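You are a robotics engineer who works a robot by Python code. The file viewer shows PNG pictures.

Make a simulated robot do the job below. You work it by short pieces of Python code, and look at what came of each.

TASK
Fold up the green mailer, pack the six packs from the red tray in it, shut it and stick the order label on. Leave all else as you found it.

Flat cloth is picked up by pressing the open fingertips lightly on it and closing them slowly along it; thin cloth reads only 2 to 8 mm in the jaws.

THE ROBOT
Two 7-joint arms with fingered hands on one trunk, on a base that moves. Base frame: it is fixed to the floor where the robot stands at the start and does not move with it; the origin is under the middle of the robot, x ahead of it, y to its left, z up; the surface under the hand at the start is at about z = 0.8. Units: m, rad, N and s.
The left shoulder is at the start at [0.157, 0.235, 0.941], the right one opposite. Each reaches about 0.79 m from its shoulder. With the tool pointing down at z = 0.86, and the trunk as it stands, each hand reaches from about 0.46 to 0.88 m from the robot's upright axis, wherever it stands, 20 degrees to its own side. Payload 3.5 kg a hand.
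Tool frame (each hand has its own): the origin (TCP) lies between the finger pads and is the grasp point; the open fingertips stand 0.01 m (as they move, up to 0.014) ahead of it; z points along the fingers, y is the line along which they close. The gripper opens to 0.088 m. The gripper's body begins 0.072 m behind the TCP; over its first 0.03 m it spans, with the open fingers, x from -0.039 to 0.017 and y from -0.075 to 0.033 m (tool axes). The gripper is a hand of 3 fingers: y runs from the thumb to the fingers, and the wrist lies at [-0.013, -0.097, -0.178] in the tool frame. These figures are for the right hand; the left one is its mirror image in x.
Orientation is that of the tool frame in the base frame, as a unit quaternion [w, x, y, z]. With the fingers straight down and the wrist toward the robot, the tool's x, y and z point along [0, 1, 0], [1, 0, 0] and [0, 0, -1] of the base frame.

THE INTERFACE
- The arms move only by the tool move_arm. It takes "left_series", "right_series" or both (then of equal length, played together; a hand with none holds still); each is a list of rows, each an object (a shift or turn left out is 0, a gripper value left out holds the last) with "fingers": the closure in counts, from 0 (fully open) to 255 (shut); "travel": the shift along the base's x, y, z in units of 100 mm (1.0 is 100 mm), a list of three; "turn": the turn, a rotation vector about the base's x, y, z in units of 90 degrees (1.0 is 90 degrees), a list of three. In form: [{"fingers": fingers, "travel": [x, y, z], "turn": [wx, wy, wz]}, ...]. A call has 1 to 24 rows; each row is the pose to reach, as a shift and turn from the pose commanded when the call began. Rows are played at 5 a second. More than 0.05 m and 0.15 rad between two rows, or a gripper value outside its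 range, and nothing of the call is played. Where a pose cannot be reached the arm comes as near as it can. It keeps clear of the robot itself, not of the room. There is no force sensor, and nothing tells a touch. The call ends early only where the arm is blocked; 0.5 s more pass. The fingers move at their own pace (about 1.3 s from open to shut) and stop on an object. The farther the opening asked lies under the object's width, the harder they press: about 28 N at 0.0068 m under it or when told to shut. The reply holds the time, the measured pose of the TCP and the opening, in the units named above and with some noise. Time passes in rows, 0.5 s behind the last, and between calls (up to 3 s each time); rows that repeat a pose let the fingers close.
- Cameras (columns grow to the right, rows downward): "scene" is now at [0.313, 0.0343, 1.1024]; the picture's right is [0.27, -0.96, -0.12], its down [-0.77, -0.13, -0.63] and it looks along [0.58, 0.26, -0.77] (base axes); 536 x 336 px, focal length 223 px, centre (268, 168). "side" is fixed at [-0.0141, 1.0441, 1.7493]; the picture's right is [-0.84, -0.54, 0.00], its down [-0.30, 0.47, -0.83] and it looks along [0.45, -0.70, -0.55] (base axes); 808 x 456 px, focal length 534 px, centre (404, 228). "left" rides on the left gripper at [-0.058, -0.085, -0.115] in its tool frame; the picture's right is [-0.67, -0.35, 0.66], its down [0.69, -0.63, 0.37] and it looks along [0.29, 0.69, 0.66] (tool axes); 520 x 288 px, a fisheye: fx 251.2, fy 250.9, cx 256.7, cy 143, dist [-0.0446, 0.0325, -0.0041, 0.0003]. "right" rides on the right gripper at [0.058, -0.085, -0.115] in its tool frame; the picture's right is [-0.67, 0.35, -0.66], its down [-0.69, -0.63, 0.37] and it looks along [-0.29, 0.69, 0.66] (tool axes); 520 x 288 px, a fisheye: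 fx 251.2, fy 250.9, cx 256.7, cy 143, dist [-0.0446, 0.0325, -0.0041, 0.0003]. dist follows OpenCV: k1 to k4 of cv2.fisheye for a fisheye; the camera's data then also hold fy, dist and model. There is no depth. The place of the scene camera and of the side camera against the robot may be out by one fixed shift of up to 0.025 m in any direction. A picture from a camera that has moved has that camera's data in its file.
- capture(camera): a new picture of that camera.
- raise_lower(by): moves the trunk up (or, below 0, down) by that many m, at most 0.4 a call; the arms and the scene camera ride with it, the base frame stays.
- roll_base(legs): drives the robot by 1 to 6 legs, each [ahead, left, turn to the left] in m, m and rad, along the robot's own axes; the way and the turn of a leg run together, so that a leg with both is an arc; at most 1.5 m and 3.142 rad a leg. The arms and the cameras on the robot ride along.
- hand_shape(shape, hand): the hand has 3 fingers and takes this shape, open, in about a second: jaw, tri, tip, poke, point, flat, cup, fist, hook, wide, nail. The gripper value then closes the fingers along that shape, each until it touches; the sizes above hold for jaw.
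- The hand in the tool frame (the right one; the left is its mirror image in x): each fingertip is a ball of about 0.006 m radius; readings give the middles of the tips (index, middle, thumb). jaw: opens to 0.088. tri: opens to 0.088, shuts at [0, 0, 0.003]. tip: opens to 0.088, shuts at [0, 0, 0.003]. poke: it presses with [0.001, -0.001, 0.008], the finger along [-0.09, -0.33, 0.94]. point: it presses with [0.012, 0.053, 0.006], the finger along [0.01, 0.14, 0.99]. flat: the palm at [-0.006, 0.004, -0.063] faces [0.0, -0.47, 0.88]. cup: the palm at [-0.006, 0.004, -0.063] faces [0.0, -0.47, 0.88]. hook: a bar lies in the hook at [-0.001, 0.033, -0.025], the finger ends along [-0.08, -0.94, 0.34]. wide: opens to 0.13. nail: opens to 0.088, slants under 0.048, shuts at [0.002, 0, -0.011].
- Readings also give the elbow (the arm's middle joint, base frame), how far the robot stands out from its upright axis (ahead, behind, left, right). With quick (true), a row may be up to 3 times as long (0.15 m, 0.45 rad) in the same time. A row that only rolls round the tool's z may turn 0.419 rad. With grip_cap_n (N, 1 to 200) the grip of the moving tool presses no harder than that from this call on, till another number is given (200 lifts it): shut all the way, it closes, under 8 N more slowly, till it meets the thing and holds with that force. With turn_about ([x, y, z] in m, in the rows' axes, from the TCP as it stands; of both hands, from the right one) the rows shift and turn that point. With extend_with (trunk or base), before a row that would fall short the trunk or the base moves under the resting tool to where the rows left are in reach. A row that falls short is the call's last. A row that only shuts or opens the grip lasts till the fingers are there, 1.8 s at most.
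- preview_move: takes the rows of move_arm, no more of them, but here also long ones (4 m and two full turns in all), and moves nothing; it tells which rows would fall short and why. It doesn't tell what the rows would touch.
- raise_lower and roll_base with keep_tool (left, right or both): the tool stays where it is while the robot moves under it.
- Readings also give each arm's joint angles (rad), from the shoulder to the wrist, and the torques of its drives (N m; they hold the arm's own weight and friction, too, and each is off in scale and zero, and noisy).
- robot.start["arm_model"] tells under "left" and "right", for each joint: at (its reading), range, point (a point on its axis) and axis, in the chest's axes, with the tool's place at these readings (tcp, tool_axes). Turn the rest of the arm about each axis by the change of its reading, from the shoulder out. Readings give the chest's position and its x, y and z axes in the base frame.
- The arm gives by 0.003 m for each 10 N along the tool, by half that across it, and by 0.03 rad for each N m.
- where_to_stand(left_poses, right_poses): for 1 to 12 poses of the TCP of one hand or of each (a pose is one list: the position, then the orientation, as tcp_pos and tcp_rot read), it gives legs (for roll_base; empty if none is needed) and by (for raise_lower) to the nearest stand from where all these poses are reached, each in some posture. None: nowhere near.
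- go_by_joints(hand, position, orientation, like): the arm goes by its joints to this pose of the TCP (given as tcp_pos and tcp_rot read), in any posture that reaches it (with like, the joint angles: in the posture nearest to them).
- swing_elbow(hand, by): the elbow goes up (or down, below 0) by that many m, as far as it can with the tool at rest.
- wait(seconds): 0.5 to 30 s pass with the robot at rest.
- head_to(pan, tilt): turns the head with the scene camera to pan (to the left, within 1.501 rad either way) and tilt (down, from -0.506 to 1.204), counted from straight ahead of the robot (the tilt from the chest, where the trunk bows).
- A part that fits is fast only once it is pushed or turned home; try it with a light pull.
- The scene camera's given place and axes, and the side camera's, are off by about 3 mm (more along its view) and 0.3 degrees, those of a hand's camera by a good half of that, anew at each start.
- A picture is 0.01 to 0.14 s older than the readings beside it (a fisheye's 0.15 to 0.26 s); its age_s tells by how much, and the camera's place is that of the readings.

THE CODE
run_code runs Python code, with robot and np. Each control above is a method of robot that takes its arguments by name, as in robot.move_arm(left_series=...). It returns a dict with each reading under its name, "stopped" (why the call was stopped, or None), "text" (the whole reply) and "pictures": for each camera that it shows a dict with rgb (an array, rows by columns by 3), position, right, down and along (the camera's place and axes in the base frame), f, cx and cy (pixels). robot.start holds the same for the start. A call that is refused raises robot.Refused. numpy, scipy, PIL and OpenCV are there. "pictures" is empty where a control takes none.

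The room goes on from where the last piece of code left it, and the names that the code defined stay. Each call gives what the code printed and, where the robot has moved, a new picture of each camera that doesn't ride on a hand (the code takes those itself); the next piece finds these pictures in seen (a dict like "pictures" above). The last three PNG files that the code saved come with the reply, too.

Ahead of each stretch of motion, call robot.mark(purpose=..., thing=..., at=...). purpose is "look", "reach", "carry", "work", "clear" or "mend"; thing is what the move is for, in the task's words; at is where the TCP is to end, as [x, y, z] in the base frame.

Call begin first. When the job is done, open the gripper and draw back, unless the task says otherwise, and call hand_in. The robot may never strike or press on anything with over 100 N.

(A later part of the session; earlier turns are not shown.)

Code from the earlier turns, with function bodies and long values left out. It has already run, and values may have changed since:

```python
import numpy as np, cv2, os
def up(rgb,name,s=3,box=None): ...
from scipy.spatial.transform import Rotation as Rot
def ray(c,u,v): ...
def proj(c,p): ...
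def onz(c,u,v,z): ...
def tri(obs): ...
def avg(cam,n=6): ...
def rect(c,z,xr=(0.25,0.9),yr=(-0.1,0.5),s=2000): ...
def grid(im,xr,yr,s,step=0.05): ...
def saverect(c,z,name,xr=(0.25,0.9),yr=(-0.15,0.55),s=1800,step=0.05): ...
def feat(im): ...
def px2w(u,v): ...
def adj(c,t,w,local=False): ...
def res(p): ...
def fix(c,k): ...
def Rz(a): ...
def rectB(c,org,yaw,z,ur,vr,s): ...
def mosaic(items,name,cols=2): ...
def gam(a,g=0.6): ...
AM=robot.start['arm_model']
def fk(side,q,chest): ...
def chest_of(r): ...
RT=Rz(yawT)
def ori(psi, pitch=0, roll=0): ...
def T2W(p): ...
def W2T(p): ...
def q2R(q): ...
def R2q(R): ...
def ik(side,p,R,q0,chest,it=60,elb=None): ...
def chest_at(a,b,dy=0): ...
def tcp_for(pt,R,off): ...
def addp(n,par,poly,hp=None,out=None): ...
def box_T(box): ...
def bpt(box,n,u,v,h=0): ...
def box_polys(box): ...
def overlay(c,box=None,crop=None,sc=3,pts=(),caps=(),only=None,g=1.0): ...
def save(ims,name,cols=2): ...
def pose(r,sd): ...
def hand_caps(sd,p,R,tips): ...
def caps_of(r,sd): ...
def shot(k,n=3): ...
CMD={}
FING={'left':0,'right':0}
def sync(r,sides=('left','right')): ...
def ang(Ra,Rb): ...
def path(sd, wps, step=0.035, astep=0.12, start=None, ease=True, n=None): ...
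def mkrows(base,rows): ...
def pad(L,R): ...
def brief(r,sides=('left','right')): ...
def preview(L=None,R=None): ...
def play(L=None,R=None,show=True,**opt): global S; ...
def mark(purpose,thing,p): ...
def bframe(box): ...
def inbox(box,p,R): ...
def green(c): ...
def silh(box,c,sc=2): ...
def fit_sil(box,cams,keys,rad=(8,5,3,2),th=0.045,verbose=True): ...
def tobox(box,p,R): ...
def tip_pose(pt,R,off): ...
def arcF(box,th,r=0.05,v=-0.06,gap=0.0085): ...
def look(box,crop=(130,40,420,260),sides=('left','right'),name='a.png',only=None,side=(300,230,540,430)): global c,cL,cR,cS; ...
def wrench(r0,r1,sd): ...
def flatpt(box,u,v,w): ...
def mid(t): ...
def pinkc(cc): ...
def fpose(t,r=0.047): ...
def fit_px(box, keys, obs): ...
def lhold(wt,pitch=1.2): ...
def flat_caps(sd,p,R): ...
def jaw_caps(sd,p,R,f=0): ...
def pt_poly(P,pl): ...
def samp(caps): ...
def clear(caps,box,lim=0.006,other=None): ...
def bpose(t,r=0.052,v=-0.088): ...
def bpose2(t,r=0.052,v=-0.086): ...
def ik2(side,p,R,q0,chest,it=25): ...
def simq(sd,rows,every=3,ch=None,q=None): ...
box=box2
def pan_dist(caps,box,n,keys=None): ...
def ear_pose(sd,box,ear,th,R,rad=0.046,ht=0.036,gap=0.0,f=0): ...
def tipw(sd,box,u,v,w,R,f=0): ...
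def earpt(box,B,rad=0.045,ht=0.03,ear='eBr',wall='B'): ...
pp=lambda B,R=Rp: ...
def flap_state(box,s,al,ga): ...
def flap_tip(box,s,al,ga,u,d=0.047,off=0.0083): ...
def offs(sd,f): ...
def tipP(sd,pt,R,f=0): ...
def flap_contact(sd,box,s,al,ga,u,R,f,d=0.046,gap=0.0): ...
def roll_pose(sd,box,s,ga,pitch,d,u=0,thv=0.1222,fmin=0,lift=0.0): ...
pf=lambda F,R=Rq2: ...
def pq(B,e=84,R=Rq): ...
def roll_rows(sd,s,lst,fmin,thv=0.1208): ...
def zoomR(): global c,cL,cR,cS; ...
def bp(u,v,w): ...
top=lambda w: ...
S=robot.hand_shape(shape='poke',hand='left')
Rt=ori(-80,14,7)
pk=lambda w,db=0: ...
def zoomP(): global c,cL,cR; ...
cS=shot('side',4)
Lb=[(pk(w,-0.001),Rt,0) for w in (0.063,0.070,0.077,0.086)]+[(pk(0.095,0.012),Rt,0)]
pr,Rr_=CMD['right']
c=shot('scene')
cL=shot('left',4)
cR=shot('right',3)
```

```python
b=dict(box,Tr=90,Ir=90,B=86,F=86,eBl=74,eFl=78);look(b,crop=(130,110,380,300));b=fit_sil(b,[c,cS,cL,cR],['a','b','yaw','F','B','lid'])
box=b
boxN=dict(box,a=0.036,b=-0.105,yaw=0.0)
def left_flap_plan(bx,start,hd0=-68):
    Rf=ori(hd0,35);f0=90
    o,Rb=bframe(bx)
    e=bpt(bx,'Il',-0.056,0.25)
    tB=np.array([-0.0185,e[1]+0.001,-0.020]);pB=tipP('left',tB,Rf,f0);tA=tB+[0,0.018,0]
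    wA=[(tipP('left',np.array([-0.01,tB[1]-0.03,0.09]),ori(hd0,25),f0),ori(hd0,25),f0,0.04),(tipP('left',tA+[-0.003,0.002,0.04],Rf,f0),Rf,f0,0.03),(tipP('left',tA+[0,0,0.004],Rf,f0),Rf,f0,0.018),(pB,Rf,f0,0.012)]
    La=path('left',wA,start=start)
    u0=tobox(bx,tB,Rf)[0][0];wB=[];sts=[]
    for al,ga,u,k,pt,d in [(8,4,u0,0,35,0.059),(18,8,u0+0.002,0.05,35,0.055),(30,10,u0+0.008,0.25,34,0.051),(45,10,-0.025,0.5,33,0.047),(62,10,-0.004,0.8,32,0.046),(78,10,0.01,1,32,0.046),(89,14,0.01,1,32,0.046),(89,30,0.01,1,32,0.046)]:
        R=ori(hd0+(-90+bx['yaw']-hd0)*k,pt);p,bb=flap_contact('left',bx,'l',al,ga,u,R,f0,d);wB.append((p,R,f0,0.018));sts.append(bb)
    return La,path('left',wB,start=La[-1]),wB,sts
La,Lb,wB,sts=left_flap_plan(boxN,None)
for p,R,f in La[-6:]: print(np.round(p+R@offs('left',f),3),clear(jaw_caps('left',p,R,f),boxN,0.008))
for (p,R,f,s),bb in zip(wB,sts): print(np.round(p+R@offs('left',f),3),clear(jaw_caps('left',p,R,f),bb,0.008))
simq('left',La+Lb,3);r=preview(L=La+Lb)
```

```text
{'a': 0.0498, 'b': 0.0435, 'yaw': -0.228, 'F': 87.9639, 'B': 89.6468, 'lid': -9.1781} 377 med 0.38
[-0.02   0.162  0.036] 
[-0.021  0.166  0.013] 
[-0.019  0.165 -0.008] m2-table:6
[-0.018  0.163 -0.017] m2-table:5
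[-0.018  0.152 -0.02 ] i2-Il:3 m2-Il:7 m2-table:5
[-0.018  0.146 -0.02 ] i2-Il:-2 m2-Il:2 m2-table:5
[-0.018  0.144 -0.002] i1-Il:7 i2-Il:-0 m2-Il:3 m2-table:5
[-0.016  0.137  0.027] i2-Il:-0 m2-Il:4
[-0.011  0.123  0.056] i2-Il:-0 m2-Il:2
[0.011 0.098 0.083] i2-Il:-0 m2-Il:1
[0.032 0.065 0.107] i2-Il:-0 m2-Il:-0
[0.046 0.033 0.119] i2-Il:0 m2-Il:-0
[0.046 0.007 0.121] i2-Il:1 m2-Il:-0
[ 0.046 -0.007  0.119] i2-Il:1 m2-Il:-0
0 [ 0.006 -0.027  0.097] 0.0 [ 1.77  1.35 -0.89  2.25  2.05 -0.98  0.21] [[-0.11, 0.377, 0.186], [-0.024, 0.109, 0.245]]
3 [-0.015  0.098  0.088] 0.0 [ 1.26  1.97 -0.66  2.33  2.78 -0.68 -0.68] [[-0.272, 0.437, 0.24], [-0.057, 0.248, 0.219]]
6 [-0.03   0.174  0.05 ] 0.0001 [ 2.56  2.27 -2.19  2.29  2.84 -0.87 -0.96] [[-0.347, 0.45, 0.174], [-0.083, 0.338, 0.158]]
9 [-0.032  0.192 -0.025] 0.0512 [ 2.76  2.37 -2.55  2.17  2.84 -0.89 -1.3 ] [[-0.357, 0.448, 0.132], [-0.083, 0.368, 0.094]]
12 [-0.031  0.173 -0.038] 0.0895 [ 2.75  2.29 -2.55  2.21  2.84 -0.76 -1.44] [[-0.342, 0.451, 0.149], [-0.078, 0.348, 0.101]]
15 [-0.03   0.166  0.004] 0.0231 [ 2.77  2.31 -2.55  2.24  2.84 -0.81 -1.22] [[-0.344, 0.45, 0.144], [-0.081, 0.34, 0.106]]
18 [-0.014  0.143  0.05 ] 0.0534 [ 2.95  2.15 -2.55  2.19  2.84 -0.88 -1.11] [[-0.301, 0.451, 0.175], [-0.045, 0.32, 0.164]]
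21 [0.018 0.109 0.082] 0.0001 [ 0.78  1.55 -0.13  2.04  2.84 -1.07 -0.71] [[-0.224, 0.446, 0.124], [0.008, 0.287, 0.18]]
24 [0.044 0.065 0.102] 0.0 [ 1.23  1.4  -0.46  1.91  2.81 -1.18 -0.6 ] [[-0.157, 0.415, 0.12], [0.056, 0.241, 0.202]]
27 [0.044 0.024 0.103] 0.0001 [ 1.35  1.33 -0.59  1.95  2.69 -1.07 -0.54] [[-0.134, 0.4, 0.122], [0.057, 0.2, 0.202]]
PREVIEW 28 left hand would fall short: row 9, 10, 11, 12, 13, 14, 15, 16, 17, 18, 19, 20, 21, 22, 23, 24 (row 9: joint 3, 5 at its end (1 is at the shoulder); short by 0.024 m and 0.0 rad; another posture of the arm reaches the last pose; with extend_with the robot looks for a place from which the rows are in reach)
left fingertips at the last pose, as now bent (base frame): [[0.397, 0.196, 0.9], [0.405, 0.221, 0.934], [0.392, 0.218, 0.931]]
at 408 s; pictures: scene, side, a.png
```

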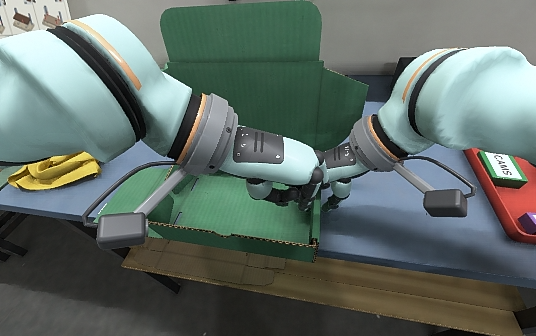

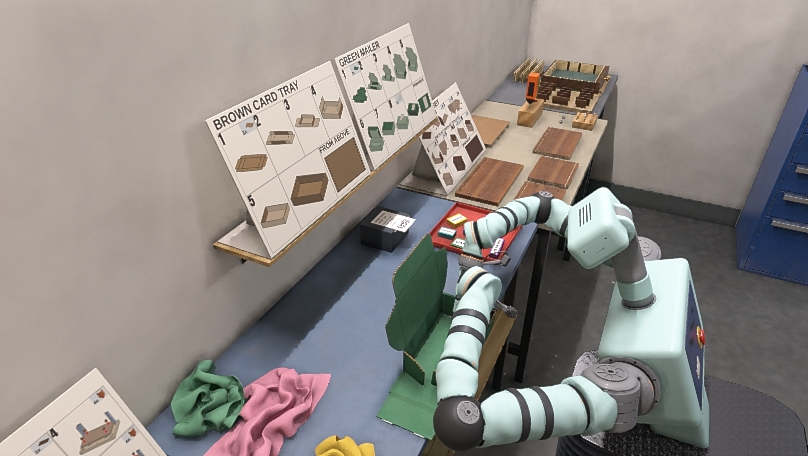

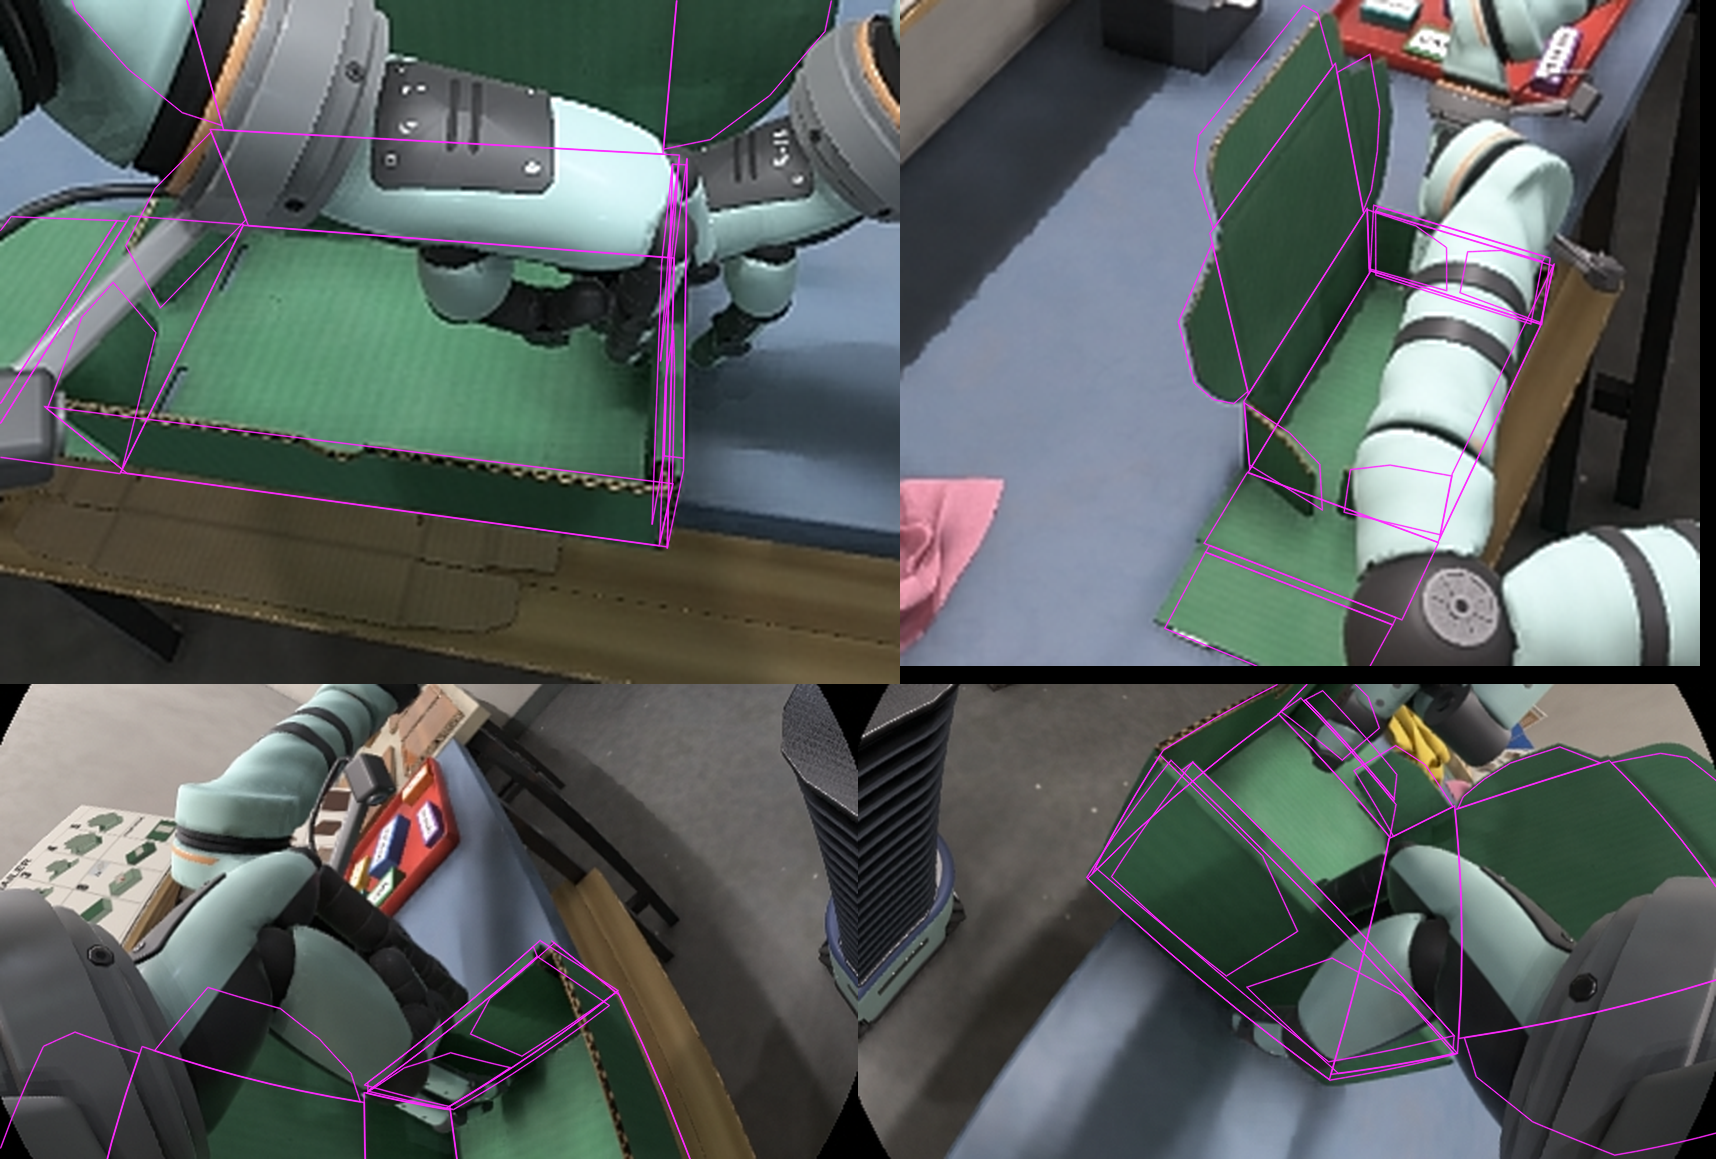

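```python
def nullscan(sd,p,R,q0=None,ch=None,n=40,show=True):
    # walk the self-motion both ways, unconstrained; report feasible stretch
    ch=ch or chest_of(S);rg=np.array(AM[sd]['range']);q=np.array(S[sd+'_joint angles']) if q0 is None else np.array(q0)
    P=T2W(p);RR=RT@R
    def corr(q):
        for _ in range(60):
            pc,Rc,pts,ax=fk(sd,q,ch);e=np.r_[P-pc,0.3*Rot.from_matrix(RR@Rc.T).as_rotvec()];J=np.vstack([np.cross(ax,pc-pts).T,0.3*ax.T])
            if np.linalg.norm(e)<1e-4: break
            dq=J.T@np.linalg.solve(J@J.T+1e-6*np.eye(6),e);q=q+dq*min(1,0.2/np.abs(dq).max())
        return q,J,np.linalg.norm(e),pts
    q,J,e,pts=corr(q);out=[]
    for sg in (1,-1):
        qq=q.copy();JJ=J;nv=None
        for i in range(n):
            v=np.linalg.svd(JJ)[2][-1]
            v=v*sg*np.sign(v[2]) if nv is None else v*np.sign(v@nv)
            nv=v;qq,JJ,e,pts=corr(qq+0.1*v);m=np.minimum(qq-rg[:,0],rg[:,1]-qq)
            out.append((sg*(i+1),m.min(),int(m.argmin())+1,W2T(pts[3]),qq.copy(),e))
    out.sort(key=lambda x:x[0]);ok=[o for o in out if o[1]>0.03 and o[5]<1e-3]
    if show:
        for o in ok[::max(1,len(ok)//4)]: print('    m %.2f j%d elb'%(o[1],o[2]),np.round(o[3],3),np.round(o[4],2))
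        if not ok: print('    none; best',max(o[1] for o in out))
    return ok
for bb,hd,pt in [(-0.105,-68,35),(-0.105,-74,35),(-0.105,-60,28),(-0.15,-72,35),(-0.15,-66,30)]:
    R=ori(hd,pt);print(bb,hd,pt);nullscan('left',tipP('left',np.array([-0.0185,bb+0.265,-0.02]),R,90),R,q0=[0.36,1.46,-0.15,2.3,2.5,-0.56,-0.99])
```

```text
-0.105 -68 35
    m 0.05 j5 elb [-0.354  0.461  0.093] [-0.18  1.4   0.39  2.15  2.81 -0.85 -1.17]
    m 0.35 j4 elb [-0.358  0.421 -0.023] [ 0.08  1.01  0.45  2.16  2.46 -1.24 -0.64]
    m 0.34 j4 elb [-0.324  0.346 -0.11 ] [ 0.3   0.63  0.59  2.18  2.39 -1.77 -0.25]
    m 0.32 j5 elb [-0.271  0.268 -0.149] [ 0.52  0.35  0.76  2.19  2.54 -2.32  0.13]
-0.105 -74 35
    m 0.07 j5 elb [-0.339  0.457  0.066] [-0.01  1.34  0.31  2.08  2.79 -1.06 -1.06]
    m 0.31 j5 elb [-0.337  0.42  -0.027] [ 0.16  1.01  0.41  2.09  2.55 -1.39 -0.65]
    m 0.37 j5 elb [-0.309  0.356 -0.102] [ 0.35  0.69  0.55  2.1   2.5  -1.83 -0.29]
    m 0.25 j5 elb [-0.266  0.288 -0.139] [ 0.52  0.43  0.7   2.11  2.61 -2.31  0.07]
-0.105 -60 28
    m 0.05 j6 elb [-0.237  0.226 -0.153] [ 0.65  0.22  0.87  2.33  2.72 -2.81  0.65]
    m 0.19 j4 elb [-0.285  0.286 -0.143] [ 0.46  0.41  0.73  2.32  2.35 -2.2   0.2 ]
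    m 0.20 j4 elb [-0.346  0.378 -0.081] [ 0.2   0.77  0.57  2.31  2.2  -1.55 -0.17]
    m 0.22 j4 elb [-0.373  0.447  0.038] [-0.1   1.2   0.5   2.29  2.28 -0.95 -0.56]
    m 0.15 j5 elb [-0.358  0.462  0.152] [-0.51  1.54  0.64  2.27  2.71 -0.57 -1.13]
-0.15 -72 35
    m 0.04 j5 elb [-0.317  0.462  0.105] [ 0.    1.5   0.18  2.21  2.82 -0.73 -1.22]
    m 0.30 j4 elb [-0.331  0.431 -0.006] [ 0.16  1.1   0.28  2.22  2.41 -1.09 -0.68]
    m 0.29 j4 elb [-0.313  0.357 -0.101] [ 0.32  0.7   0.43  2.23  2.31 -1.6  -0.3 ]
    m 0.28 j4 elb [-0.271  0.266 -0.149] [ 0.51  0.36  0.6   2.24  2.42 -2.17  0.05]
    m 0.15 j6 elb [-0.233  0.203 -0.156] [ 0.66  0.15  0.76  2.25  2.71 -2.71  0.46]
-0.15 -66 30
    m 0.05 j6 elb [-0.23   0.197 -0.156] [ 0.68  0.14  0.76  2.35  2.69 -2.81  0.64]
    m 0.17 j4 elb [-0.271  0.263 -0.15 ] [ 0.51  0.35  0.62  2.34  2.32 -2.21  0.19]
    m 0.19 j4 elb [-0.32   0.366 -0.093] [ 0.3   0.73  0.44  2.33  2.17 -1.55 -0.16]
    m 0.20 j4 elb [-0.339  0.444  0.023] [ 0.08  1.2   0.32  2.31  2.24 -0.93 -0.54]
    m 0.17 j5 elb [-0.322  0.463  0.14 ] [-0.19  1.6   0.35  2.3   2.69 -0.53 -1.13]
at 408 s; pictures: none, as the robot has not moved
```

```python
box.update(F=87,B=87)
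pr,Rr_=CMD['right'];pl,Rl_=CMD['left']
d=np.array([0.0355-box['a'],-0.125-box['b'],0.0])
Rr=[(pr,Rr_,255)]*4+path('right',[(pr+d,Rr_,255,0.022)],start=(pr,Rr_,255))
Rl1=ori(-70,22)
Lr=path('left',[(pl+[-0.005,0.05,0.02],ori(-76,18,3),0,0.025),(np.array([-0.018,0.10,0.10]),Rl1,0,0.025)])
r=preview(L=Lr,R=Rr);assert 'every row' in r['text']
mark('carry','green mailer: slide it in front of the robot',Rr[-1][0])
play(L=Lr,R=Rr,grip_cap_n=25)
S=robot.hand_shape(shape='jaw',hand='left');FING['left']=0
b=dict(box,a=0.0355,b=-0.125);look(b,crop=(200,90,480,310),side=(380,200,600,400));b=fit_sil(b,[c,cS,cL,cR],['a','b','yaw','F','B','lid','eBl','eFl'])
```

```text
PREVIEW 13 every row is in reach
left fingertips at the last pose, as now bent (base frame): [[0.327, 0.264, 0.897], [0.328, 0.285, 0.935], [0.317, 0.278, 0.931]]
right fingertips at the last pose, as now bent (base frame): [[0.421, -0.047, 0.819], [0.435, -0.046, 0.819], [0.429, -0.074, 0.819]]
t 410.9 stopped None
left p [-0.0171  0.0988  0.1001] err [ 0.9 -1.2  0.1] rot [ 0.1  0.2 -0.1] w 0.0 poke elb [-0.282  0.437  0.249]
   tips [[-0.0189, 0.0964, 0.0968], [-0.015, 0.1186, 0.1359], [-0.0265, 0.1123, 0.1312]] loc [[-0.0025, 0.0003, 0.0037], [0.0086, -0.0033, -0.0399], [-0.0044, -0.0032, -0.0348]]
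   q [1.297, 1.995, -0.682, 2.332, 2.822, -0.682, -0.644] tq [4.79, 5.38, 4.46, -1.89, 0.13, 0.33, 0.1]
right p [ 0.0416 -0.2361  0.0206] err [-0.3  0.5 -1.4] rot [ 0.  -0.  -0.1] w 0.0062 jaw elb [-0.134 -0.556  0.17 ]
   tips [[0.0375, -0.2283, 0.0177], [0.0514, -0.2272, 0.0166], [0.042, -0.243, 0.0179]] loc [[0.0044, 0.0076, 0.003], [-0.0095, 0.009, 0.0042], [-0.0005, -0.007, 0.0026]]
   q [1.592, 1.419, -0.942, 2.004, 2.429, -1.304, -0.271] tq [9.4, 5.31, 4.71, -1.07, 0.23, -0.04, 0.05]
EXTRA ["left joints allow a turn about the tool's z of: [0.0, -0.524]", "right joints allow a turn about the tool's z of: [2.269, -0.698]"]
{'a': 0.0353, 'b': -0.1249, 'yaw': -0.8834, 'F': 87.4, 'B': 90.1307, 'lid': -10.0213, 'eBl': 73.7957, 'eFl': 74.5725} 717 med 0.47
at 412 s; pictures: scene, side, a.png
```

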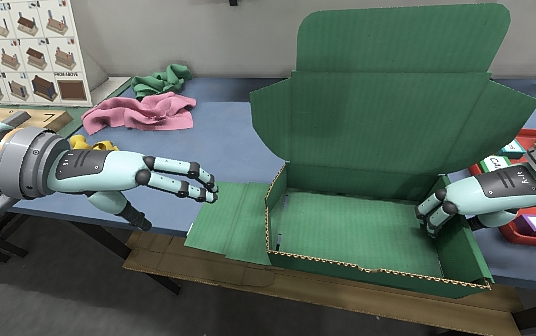

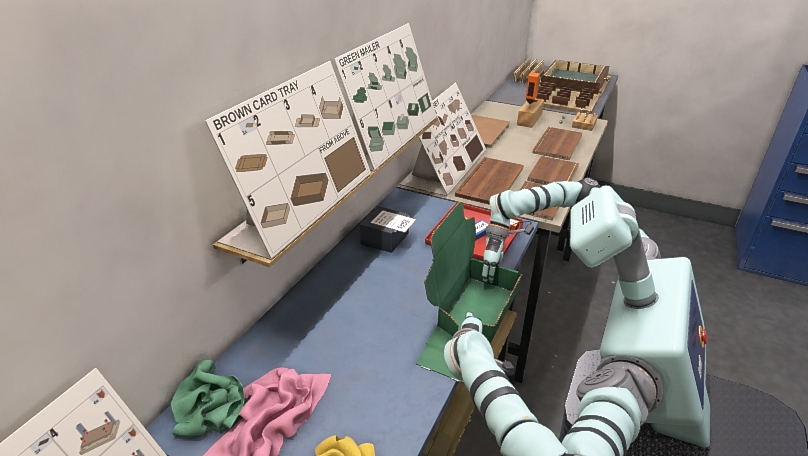

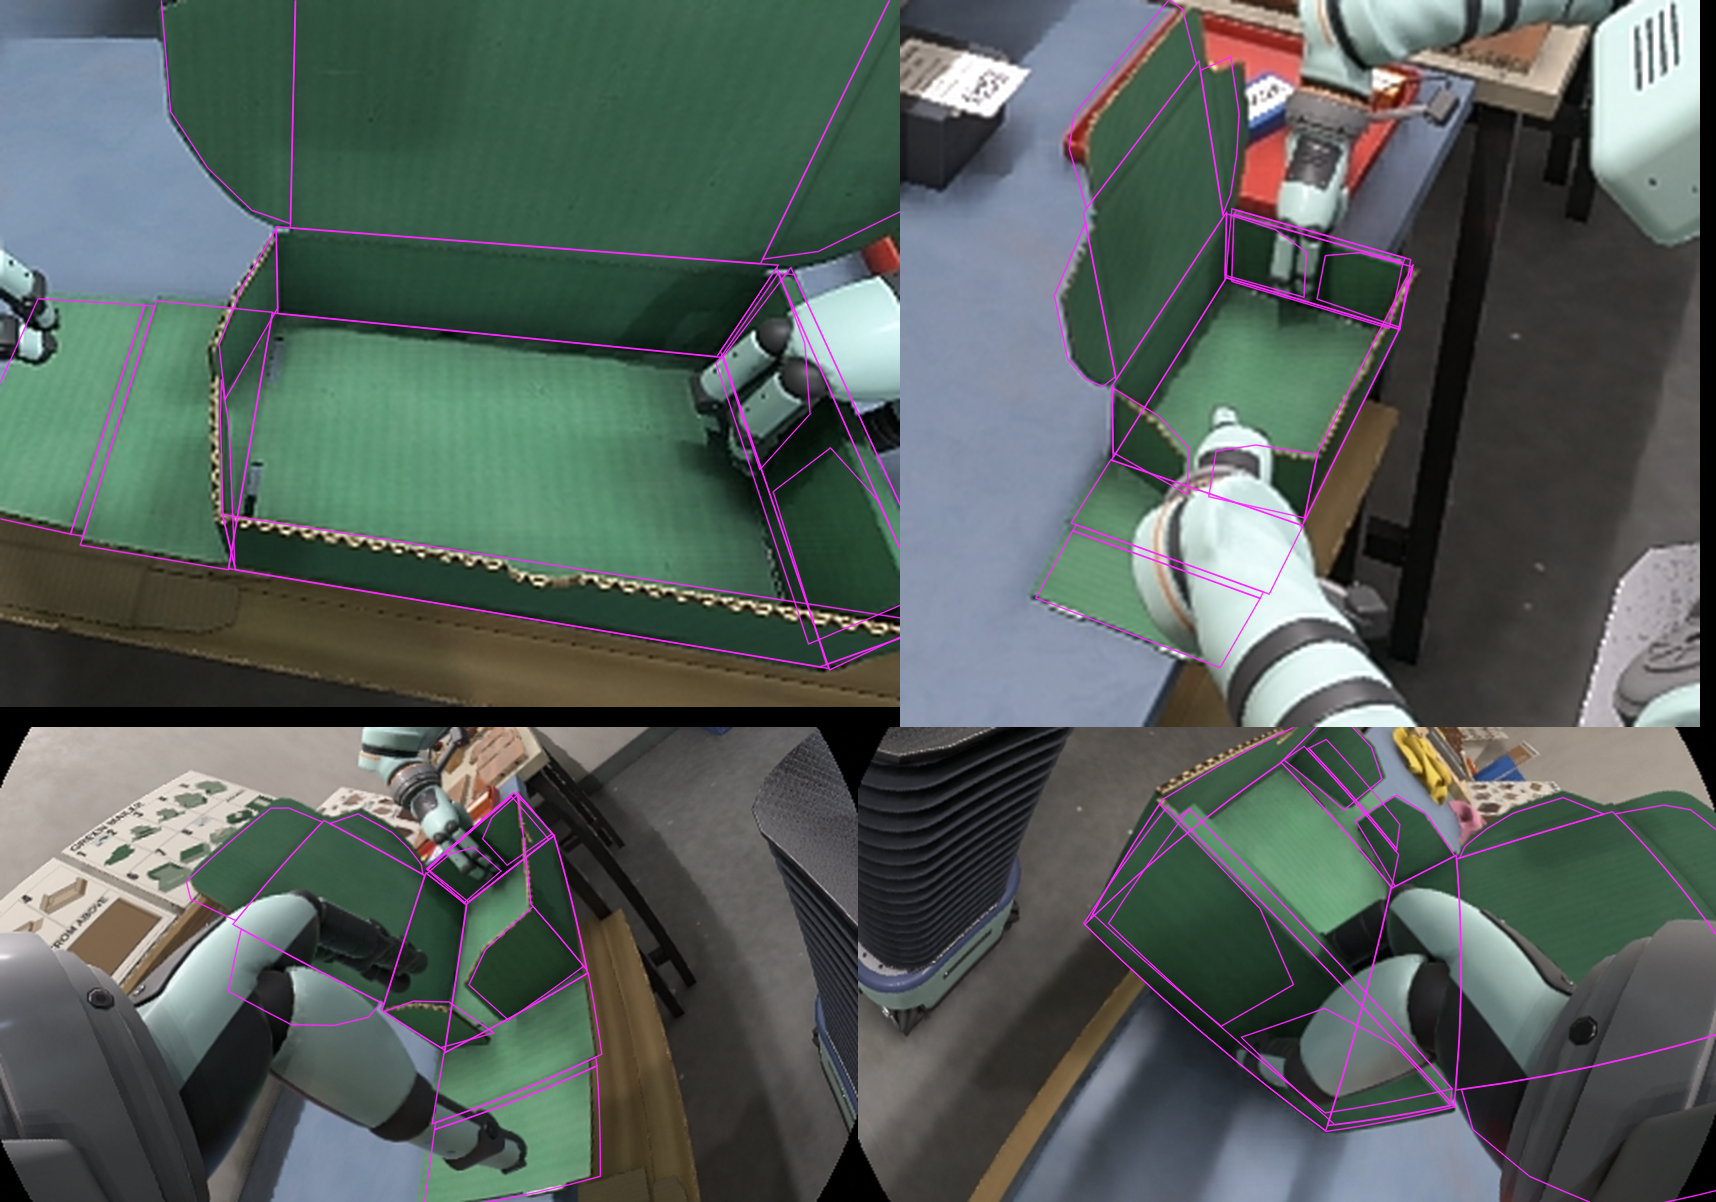

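```python
box.update({k:b[k] for k in ['a','b','yaw','F','B','lid','eBl','eFl']})
pr,Rr_=CMD['right'];Rh=ori(88,0)
Rr=[(pr,Rr_,165)]+path('right',[(pr+[0,0,0.035],Rr_,165,0.03),(pr+[-0.002,0.01,0.065],Rr_,140,0.03),(bp(0.003,-0.045,0.085),Rh,30,0.03),(bp(0.003,-0.04,0.05),Rh,0,0.03),(bp(0.003,-0.04,0.014),Rh,0,0.02),(bp(0.003,-0.04,0.002),Rh,0,0.006)],start=(pr,Rr_,165))
for p,R,f in Rr: print(np.round(tobox(box,p,R)[0],3),round(f),clear(jaw_caps('right',p,R,f),box,0.005))
r=preview(R=Rr);assert 'every row' in r['text']
mark('reach','green mailer: hold its floor',Rr[-1][0])
play(R=Rr)
mark('reach','green mailer: left side flap',CMD['left'][0])
S=robot.swing_elbow(hand='left',by=-0.15);brief(S,['left'])
b=dict(box);look(b,crop=(170,120,450,310),side=(380,200,600,400));b=fit_sil(b,[c,cS,cL,cR],['a','b','yaw','F','B','lid','eBl','eFl'])
box.update({k:b[k] for k in ['a','b','yaw','F','B','lid','eBl','eFl']})
La,Lb,wB,sts=left_flap_plan(box,None,-71)
for p,R,f in La: print(np.round(p+R@offs('left',f),3),clear(jaw_caps('left',p,R,f),box,0.008))
r=preview(L=La+Lb)
```

```text
[ 0.008 -0.112  0.021] 165 
[ 0.008 -0.112  0.033] 165 
[ 0.008 -0.111  0.06 ] 162 
[ 0.006 -0.1    0.086] 135 
[ 0.004 -0.076  0.085] 93 
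[ 0.003 -0.052  0.084] 51 
[ 0.003 -0.042  0.072] 17 
[ 0.003 -0.04   0.039] 0 
[ 0.003 -0.04   0.017] 0 
[ 0.003 -0.04   0.007] 0 i2-floor:-2 i2-table:-1 m2-floor:-3 m2-table:-2 th2-floor:-1 th2-table:0
[ 0.003 -0.04   0.001] 0 i2-floor:-7 i2-table:-6 m2-floor:-7 m2-table:-7 th2-floor:-7 th2-table:-5
[ 0.003 -0.04   0.001] 0 i2-floor:-7 i2-table:-6 m2-floor:-6 m2-table:-8 th2-floor:-7 th2-table:-6
PREVIEW 12 every row is in reach
right fingertips at the last pose, as now bent (base frame): [[0.41, 0.018, 0.799], [0.423, 0.02, 0.8], [0.416, 0.003, 0.8]]
t 415.9 stopped None
right p [ 0.0385 -0.1645  0.0104] err [0.8 0.4 8.4] rot [ 1.7 -0.6 -0.6] w 0.0852 jaw elb [-0.091 -0.518  0.158]
   tips [[0.0357, -0.114, 0.0099], [0.0499, -0.1165, 0.0094], [0.0364, -0.2154, 0.0084]] loc [[0.0051, 0.0503, 0.0019], [-0.0092, 0.0484, 0.0025], [-0.0001, -0.051, 0.0005]]
   q [1.691, 1.236, -1.021, 2.023, 2.231, -1.218, -0.066] tq [2.33, 1.54, -2.42, 1.67, -0.25, -1.75, -0.08]
EXTRA ["right joints allow a turn about the tool's z of: [2.967, -1.047]"]
t 417.9 stopped None
left p [-0.0202  0.0968  0.1   ] err [-2.2 -3.2 -0. ] rot [-0.1  0.2 -0. ] w 0.0878 jaw elb [-0.278  0.441  0.235]
   tips [[-0.0093, 0.0513, 0.1167], [0.005, 0.0553, 0.1151], [-0.0361, 0.1398, 0.0803]] loc [[-0.0053, 0.0493, 0.0019], [0.0095, 0.0498, 0.0038], [-0.0001, -0.0499, 0.0011]]
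   q [2.077, 1.981, -1.452, 2.358, 2.7, -0.724, -0.541] tq [4.71, 0.07, 4.63, -1.54, 0.18, 0.41, 0.11]
EXTRA ['left hand out of reach, approached as far as the arm can: row 1']
{'a': 0.0333, 'b': -0.1228, 'yaw': -0.5317, 'F': 87.3265, 'B': 90.9836, 'lid': -11.5969, 'eBl': 72.6365, 'eFl': 73.7199} 645 med 0.54
[-0.002  0.063  0.114] 
[-0.006  0.08   0.104] 
[-0.01   0.1    0.089] 
[-0.015  0.12   0.068] 
[-0.02   0.141  0.04 ] 
[-0.021  0.149  0.016] 
[-0.02   0.148 -0.006] m2-table:6
[-0.018  0.146 -0.017] m2-table:5
[-0.018  0.135 -0.02 ] i2-Il:4 m2-Il:7 m2-table:5
[-0.018  0.129 -0.02 ] i2-Il:-2 m2-Il:1 m2-table:5
PREVIEW 25 left hand would fall short: row 6, 7, 8, 9, 10, 11, 12, 13, 14, 15, 16, 17, 18, 19, 20, 21, 22, 23, 24 (row 6: joint 3, 5 at its end (1 is at the shoulder); short by 0.009 m and 0.017 rad; another posture of the arm reaches the last pose; with extend_with the robot looks for a place from which the rows are in reach)
left fingertips at the last pose, as now bent (base frame): [[0.399, 0.136, 0.927], [0.413, 0.136, 0.925], [0.395, 0.221, 0.875]]
at 424 s; pictures: scene, side, a.png
```

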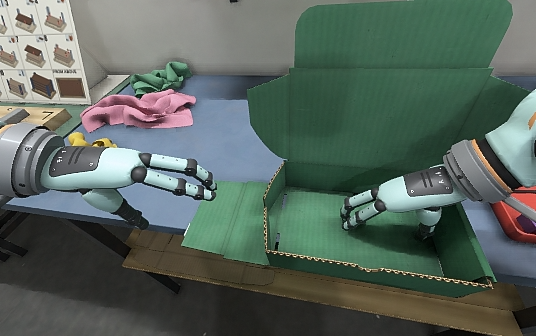

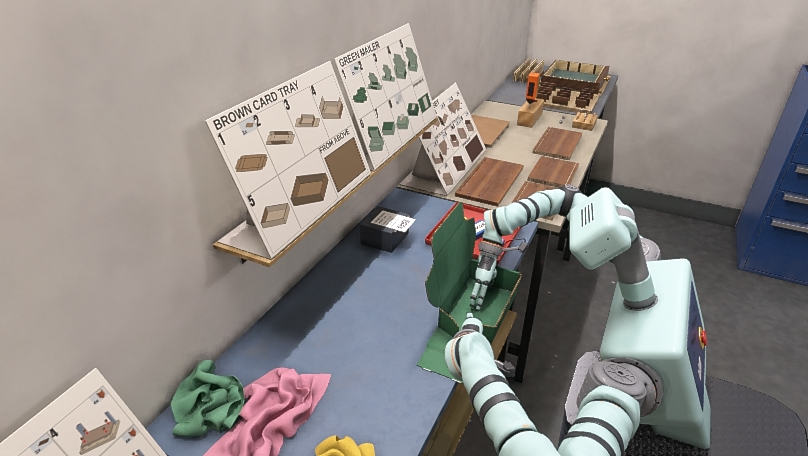

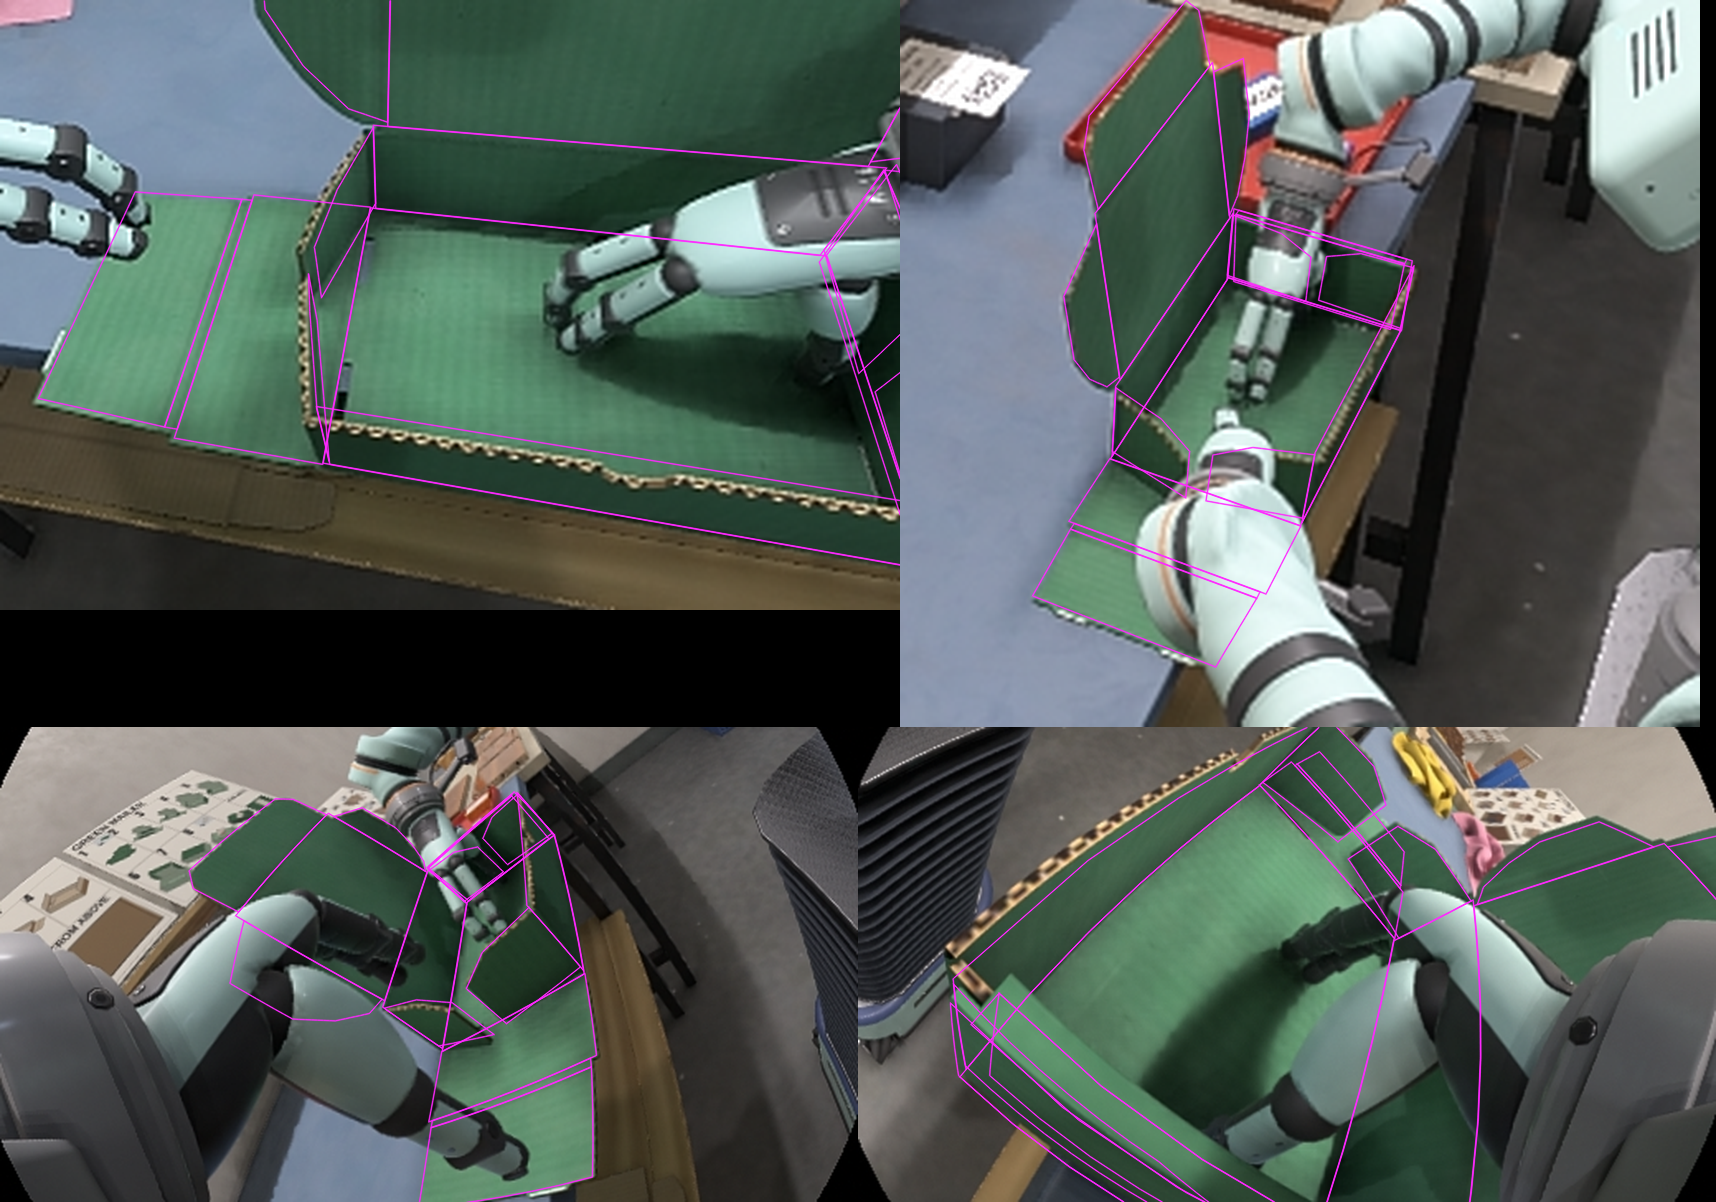

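```python
sync(S,['left'])
ch=chest_of(S);qn=np.array(S['left_joint angles'])
for tp,hd,pt in [((-0.03,0.15,0.06),-71,33),((-0.03,0.15,0.085),-71,30)]:
    Rg=ori(hd,pt);pg=tipP('left',np.array(tp),Rg,0);print(tp)
    ok=nullscan('left',pg,Rg,q0=[0.16,1.2,0.3,2.25,2.4,-0.9,-0.7])
    qg=min(ok,key=lambda o:abs(o[3][2]-0.09))[4];print(np.round(qg,2))
    for t in np.linspace(0,1,9):
        p,R,pts,ax=fk('left',qn+t*(qg-qn),ch);p=W2T(p);R=RT.T@R
        print(round(t,2),np.round(p,3),np.round(p+R@offs('left',0),3),np.round(W2T(pts[3]),2),clear(jaw_caps('left',p,R,0),box,0.025))
```

```text
(-0.03, 0.15, 0.06)
    m 0.03 j5 elb [-0.215  0.291 -0.118] [ 0.7   0.47  0.83  2.23  2.83 -2.54  0.56]
    m 0.23 j5 elb [-0.255  0.336 -0.104] [ 0.55  0.63  0.74  2.22  2.64 -2.15  0.23]
    m 0.30 j4 elb [-0.301  0.39  -0.064] [ 0.36  0.85  0.66  2.21  2.55 -1.75 -0.09]
    m 0.27 j5 elb [-0.339  0.435  0.004] [ 0.14  1.1   0.62  2.2   2.59 -1.38 -0.41]
    m 0.07 j5 elb [-0.36   0.46   0.097] [-0.18  1.38  0.67  2.18  2.8  -1.07 -0.81]
[-0.13  1.34  0.66  2.19  2.76 -1.1  -0.75]
0.0 [-0.023  0.097  0.104] [-0.005  0.054  0.12 ] [-0.28  0.44  0.24] 
0.12 [-0.027  0.087  0.086] [-0.013  0.041  0.099] [-0.26  0.44  0.23] 
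0.25 [-0.032  0.075  0.07 ] [-0.023  0.028  0.084] [-0.24  0.44  0.22] 
0.38 [-0.038  0.068  0.059] [-0.031  0.021  0.074] [-0.22  0.44  0.19] i2-eFl:24 m2-eFl:21
0.5 [-0.042  0.067  0.052] [-0.037  0.021  0.069] [-0.22  0.44  0.16] i2-eFl:25 m2-eFl:21
0.62 [-0.042  0.078  0.047] [-0.037  0.033  0.068] [-0.24  0.45  0.13] th2-Il:21
0.75 [-0.041  0.101  0.044] [-0.033  0.058  0.067] [-0.27  0.45  0.1 ] th2-Il:22
0.88 [-0.04   0.139  0.039] [-0.029  0.098  0.064] [-0.31  0.46  0.09] 
1.0 [-0.046  0.19   0.035] [-0.03  0.15  0.06] [-0.36  0.46  0.08] 
(-0.03, 0.15, 0.085)
    m 0.04 j5 elb [-0.201  0.318 -0.094] [ 0.74  0.59  0.8   2.23  2.82 -2.47  0.61]
    m 0.22 j5 elb [-0.244  0.365 -0.075] [ 0.58  0.76  0.73  2.22  2.65 -2.08  0.27]
    m 0.28 j5 elb [-0.293  0.414 -0.028] [ 0.37  0.99  0.67  2.21  2.59 -1.69 -0.05]
    m 0.22 j5 elb [-0.333  0.449  0.043] [ 0.11  1.23  0.68  2.2   2.65 -1.35 -0.37]
[-0.1   1.38  0.74  2.19  2.75 -1.17 -0.59]
0.0 [-0.023  0.097  0.104] [-0.005  0.054  0.12 ] [-0.28  0.44  0.24] 
0.12 [-0.027  0.087  0.089] [-0.013  0.041  0.103] [-0.26  0.44  0.23] 
0.25 [-0.033  0.077  0.078] [-0.022  0.03   0.091] [-0.24  0.44  0.22] 
0.38 [-0.038  0.07   0.07 ] [-0.031  0.023  0.084] [-0.23  0.44  0.2 ] 
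0.5 [-0.042  0.07   0.066] [-0.036  0.024  0.082] [-0.23  0.44  0.17] 
0.62 [-0.042  0.081  0.064] [-0.037  0.036  0.083] [-0.24  0.45  0.14] 
0.75 [-0.041  0.105  0.064] [-0.033  0.061  0.085] [-0.26  0.45  0.12] 
0.88 [-0.041  0.142  0.063] [-0.03   0.1    0.086] [-0.3   0.46  0.1 ] 
1.0 [-0.046  0.191  0.062] [-0.03   0.15   0.085] [-0.35  0.46  0.09]
at 424 s; pictures: none, as the robot has not moved
```

```python
qg=min(ok,key=lambda o:abs(o[3][2]-0.05))[4];print(np.round(qg,2))
bad=''
for t in np.linspace(0,1,11):
    p,R,pts,ax=fk('left',qn+t*(qg-qn),ch);bad+=clear(jaw_caps('left',W2T(p),RT.T@R,0),box,0.015)
print('bad:',bad);assert not bad
mark('reach','green mailer: left side flap',pg)
S=robot.go_by_joints(hand='left',position=[float(x) for x in T2W(pg)],orientation=[float(x) for x in R2q(RT@Rg)],like=[float(x) for x in qg])
CMD['left']=(pg,Rg);brief(S)
Rf=ori(-71,35);f0=90
e=bpt(box,'Il',-0.056,0.25);tB=np.array([-0.0195,e[1]+0.0015,-0.020]);pB=tipP('left',tB,Rf,f0);tA=tB+[0,0.018,0]
La=path('left',[(tipP('left',tA+[-0.003,0.002,0.04],Rf,f0),Rf,f0,0.03),(tipP('left',tA+[0,0,0.004],Rf,f0),Rf,f0,0.018),(pB,Rf,f0,0.012)])
Lb=path('left',wB,start=La[-1])
r=preview(L=La+Lb);simq('left',La+Lb,3)
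```

```text
[ 0.06  1.27  0.69  2.19  2.67 -1.3  -0.43]
bad: 
t 428.4 stopped None
left p [-0.0458  0.1911  0.0624] err [ 0.5 -0.1 -0.1] rot [-0.1  0.1  0.1] w 0.0879 jaw elb [-0.344  0.459  0.078]
   tips [[-0.0365, 0.1482, 0.0854], [-0.0221, 0.1517, 0.084], [-0.0599, 0.2314, 0.0365]] loc [[-0.0053, 0.0493, 0.0019], [0.0095, 0.0498, 0.0038], [-0.0001, -0.0499, 0.0011]]
   q [-0.026, 1.332, 0.731, 2.204, 2.705, -1.222, -0.503] tq [2.81, 8.5, 4.69, 0.33, 0.29, 0.47, 0.07]
right p [ 0.0378 -0.1616  0.0112] err [0.1 3.3 9.2] rot [ 1.5 -0.5  0.1] w 0.0779 jaw elb [-0.09  -0.517  0.158]
   tips [[0.0344, -0.1111, 0.0106], [0.0482, -0.1121, 0.0101], [0.0364, -0.2087, 0.0093]] loc [[0.0051, 0.0503, 0.0019], [-0.0088, 0.0498, 0.0024], [-0.0002, -0.0471, 0.0007]]
   q [1.702, 1.232, -1.031, 2.021, 2.238, -1.22, -0.068] tq [3.05, 4.71, -2.76, -0.37, -1.13, -2.86, -0.09]
PREVIEW 22 every row is in reach
left fingertips at the last pose, as now bent (base frame): [[0.399, 0.137, 0.928], [0.413, 0.137, 0.926], [0.395, 0.222, 0.876]]
0 [-0.043  0.188  0.05 ] 0.0 [ 0.    1.32  0.65  2.2   2.68 -1.19 -0.55] [[-0.343, 0.459, 0.069], [-0.088, 0.357, 0.153]]
3 [-0.032  0.175 -0.023] 0.0 [ 0.07  1.17  0.38  2.16  2.56 -1.11 -0.76] [[-0.347, 0.444, 0.019], [-0.079, 0.351, 0.067]]
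6 [-0.031  0.157 -0.038] 0.0001 [ 0.1   1.16  0.3   2.19  2.47 -1.05 -0.76] [[-0.341, 0.44, 0.011], [-0.078, 0.332, 0.053]]
9 [-0.028  0.149  0.003] 0.0 [ 0.14  1.24  0.35  2.22  2.52 -1.03 -0.67] [[-0.325, 0.449, 0.034], [-0.073, 0.325, 0.093]]
12 [-0.013  0.126  0.05 ] 0.0 [ 0.4   1.39  0.23  2.17  2.64 -1.06 -0.6 ] [[-0.274, 0.453, 0.071], [-0.039, 0.304, 0.144]]
15 [0.017 0.092 0.082] 0.0 [ 0.87  1.41 -0.14  2.04  2.7  -1.13 -0.54] [[-0.205, 0.436, 0.093], [0.012, 0.269, 0.18]]
18 [0.043 0.047 0.102] 0.0 [ 1.21  1.26 -0.38  1.91  2.67 -1.24 -0.45] [[-0.141, 0.4, 0.091], [0.057, 0.223, 0.202]]
21 [0.042 0.006 0.103] 0.0001 [ 1.31  1.18 -0.47  1.94  2.54 -1.16 -0.38] [[-0.118, 0.381, 0.089], [0.057, 0.182, 0.202]]
at 429 s; pictures: scene, side
```

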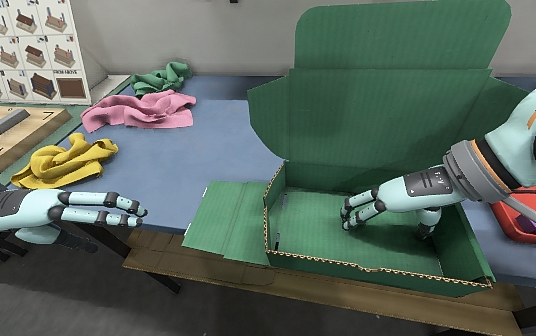

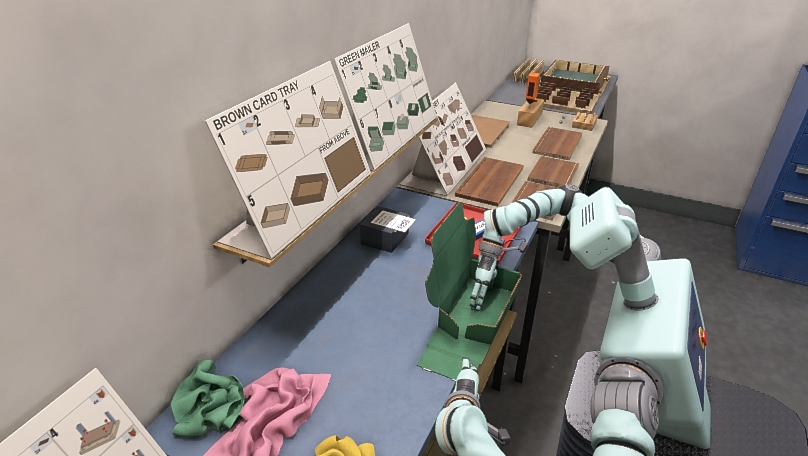

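```python
b=dict(box);look(b,crop=(150,120,430,310),side=(380,200,600,400));b=fit_sil(b,[c,cS,cL,cR],['a','b','yaw','F','B','lid','eBl','eFl'])
assert abs(b['b']-box['b'])<0.003 and abs(b['a']-box['a'])<0.003
k=7;print(np.round(Lb[k-1][0]+Lb[k-1][1]@offs('left',90),3))
mark('work','green mailer: raise the left side wall',Lb[-1][0])
play(L=La+Lb[:k],grip_cap_n=25)
b=flap_state(box,'l',38,10);look(b,crop=(150,120,430,310),side=(380,200,600,400));b=fit_sil(b,[c,cS,cL,cR],['a','b','yaw','F','B','Sl','Il'])
```

```text
{'a': 0.0333, 'b': -0.1224, 'yaw': -0.4146, 'F': 87.574, 'B': 91.0604, 'lid': -11.6307, 'eBl': 73.5521, 'eFl': 73.5708} 662 med 0.49
[0.005 0.086 0.078]
t 438.1 stopped None
left p [-0.0031  0.1148  0.0617] err [-1.  -0.9  0.2] rot [0.1 0.3 0.1] w 0.0557 jaw elb [-0.249  0.446  0.071]
   tips [[-0.0023, 0.0844, 0.0776], [0.0111, 0.0877, 0.0766], [-0.008, 0.1419, 0.041]] loc [[-0.0048, 0.0339, 0.0031], [0.009, 0.0327, 0.0035], [0.0002, -0.0344, 0.0023]]
   q [0.539, 1.377, 0.159, 2.145, 2.627, -1.107, -0.52] tq [6.0, 8.78, 5.42, 0.84, 0.46, 0.7, 0.08]
EXTRA ["left joints allow a turn about the tool's z of: [0.524, -0.698]"]
{'a': 0.0335, 'b': -0.1227, 'yaw': -0.5763, 'F': 87.7762, 'B': 83.9097, 'Sl': 27.3749, 'Il': 38.5204} 680 med 0.48
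at 442 s; pictures: scene, side, a.png
```

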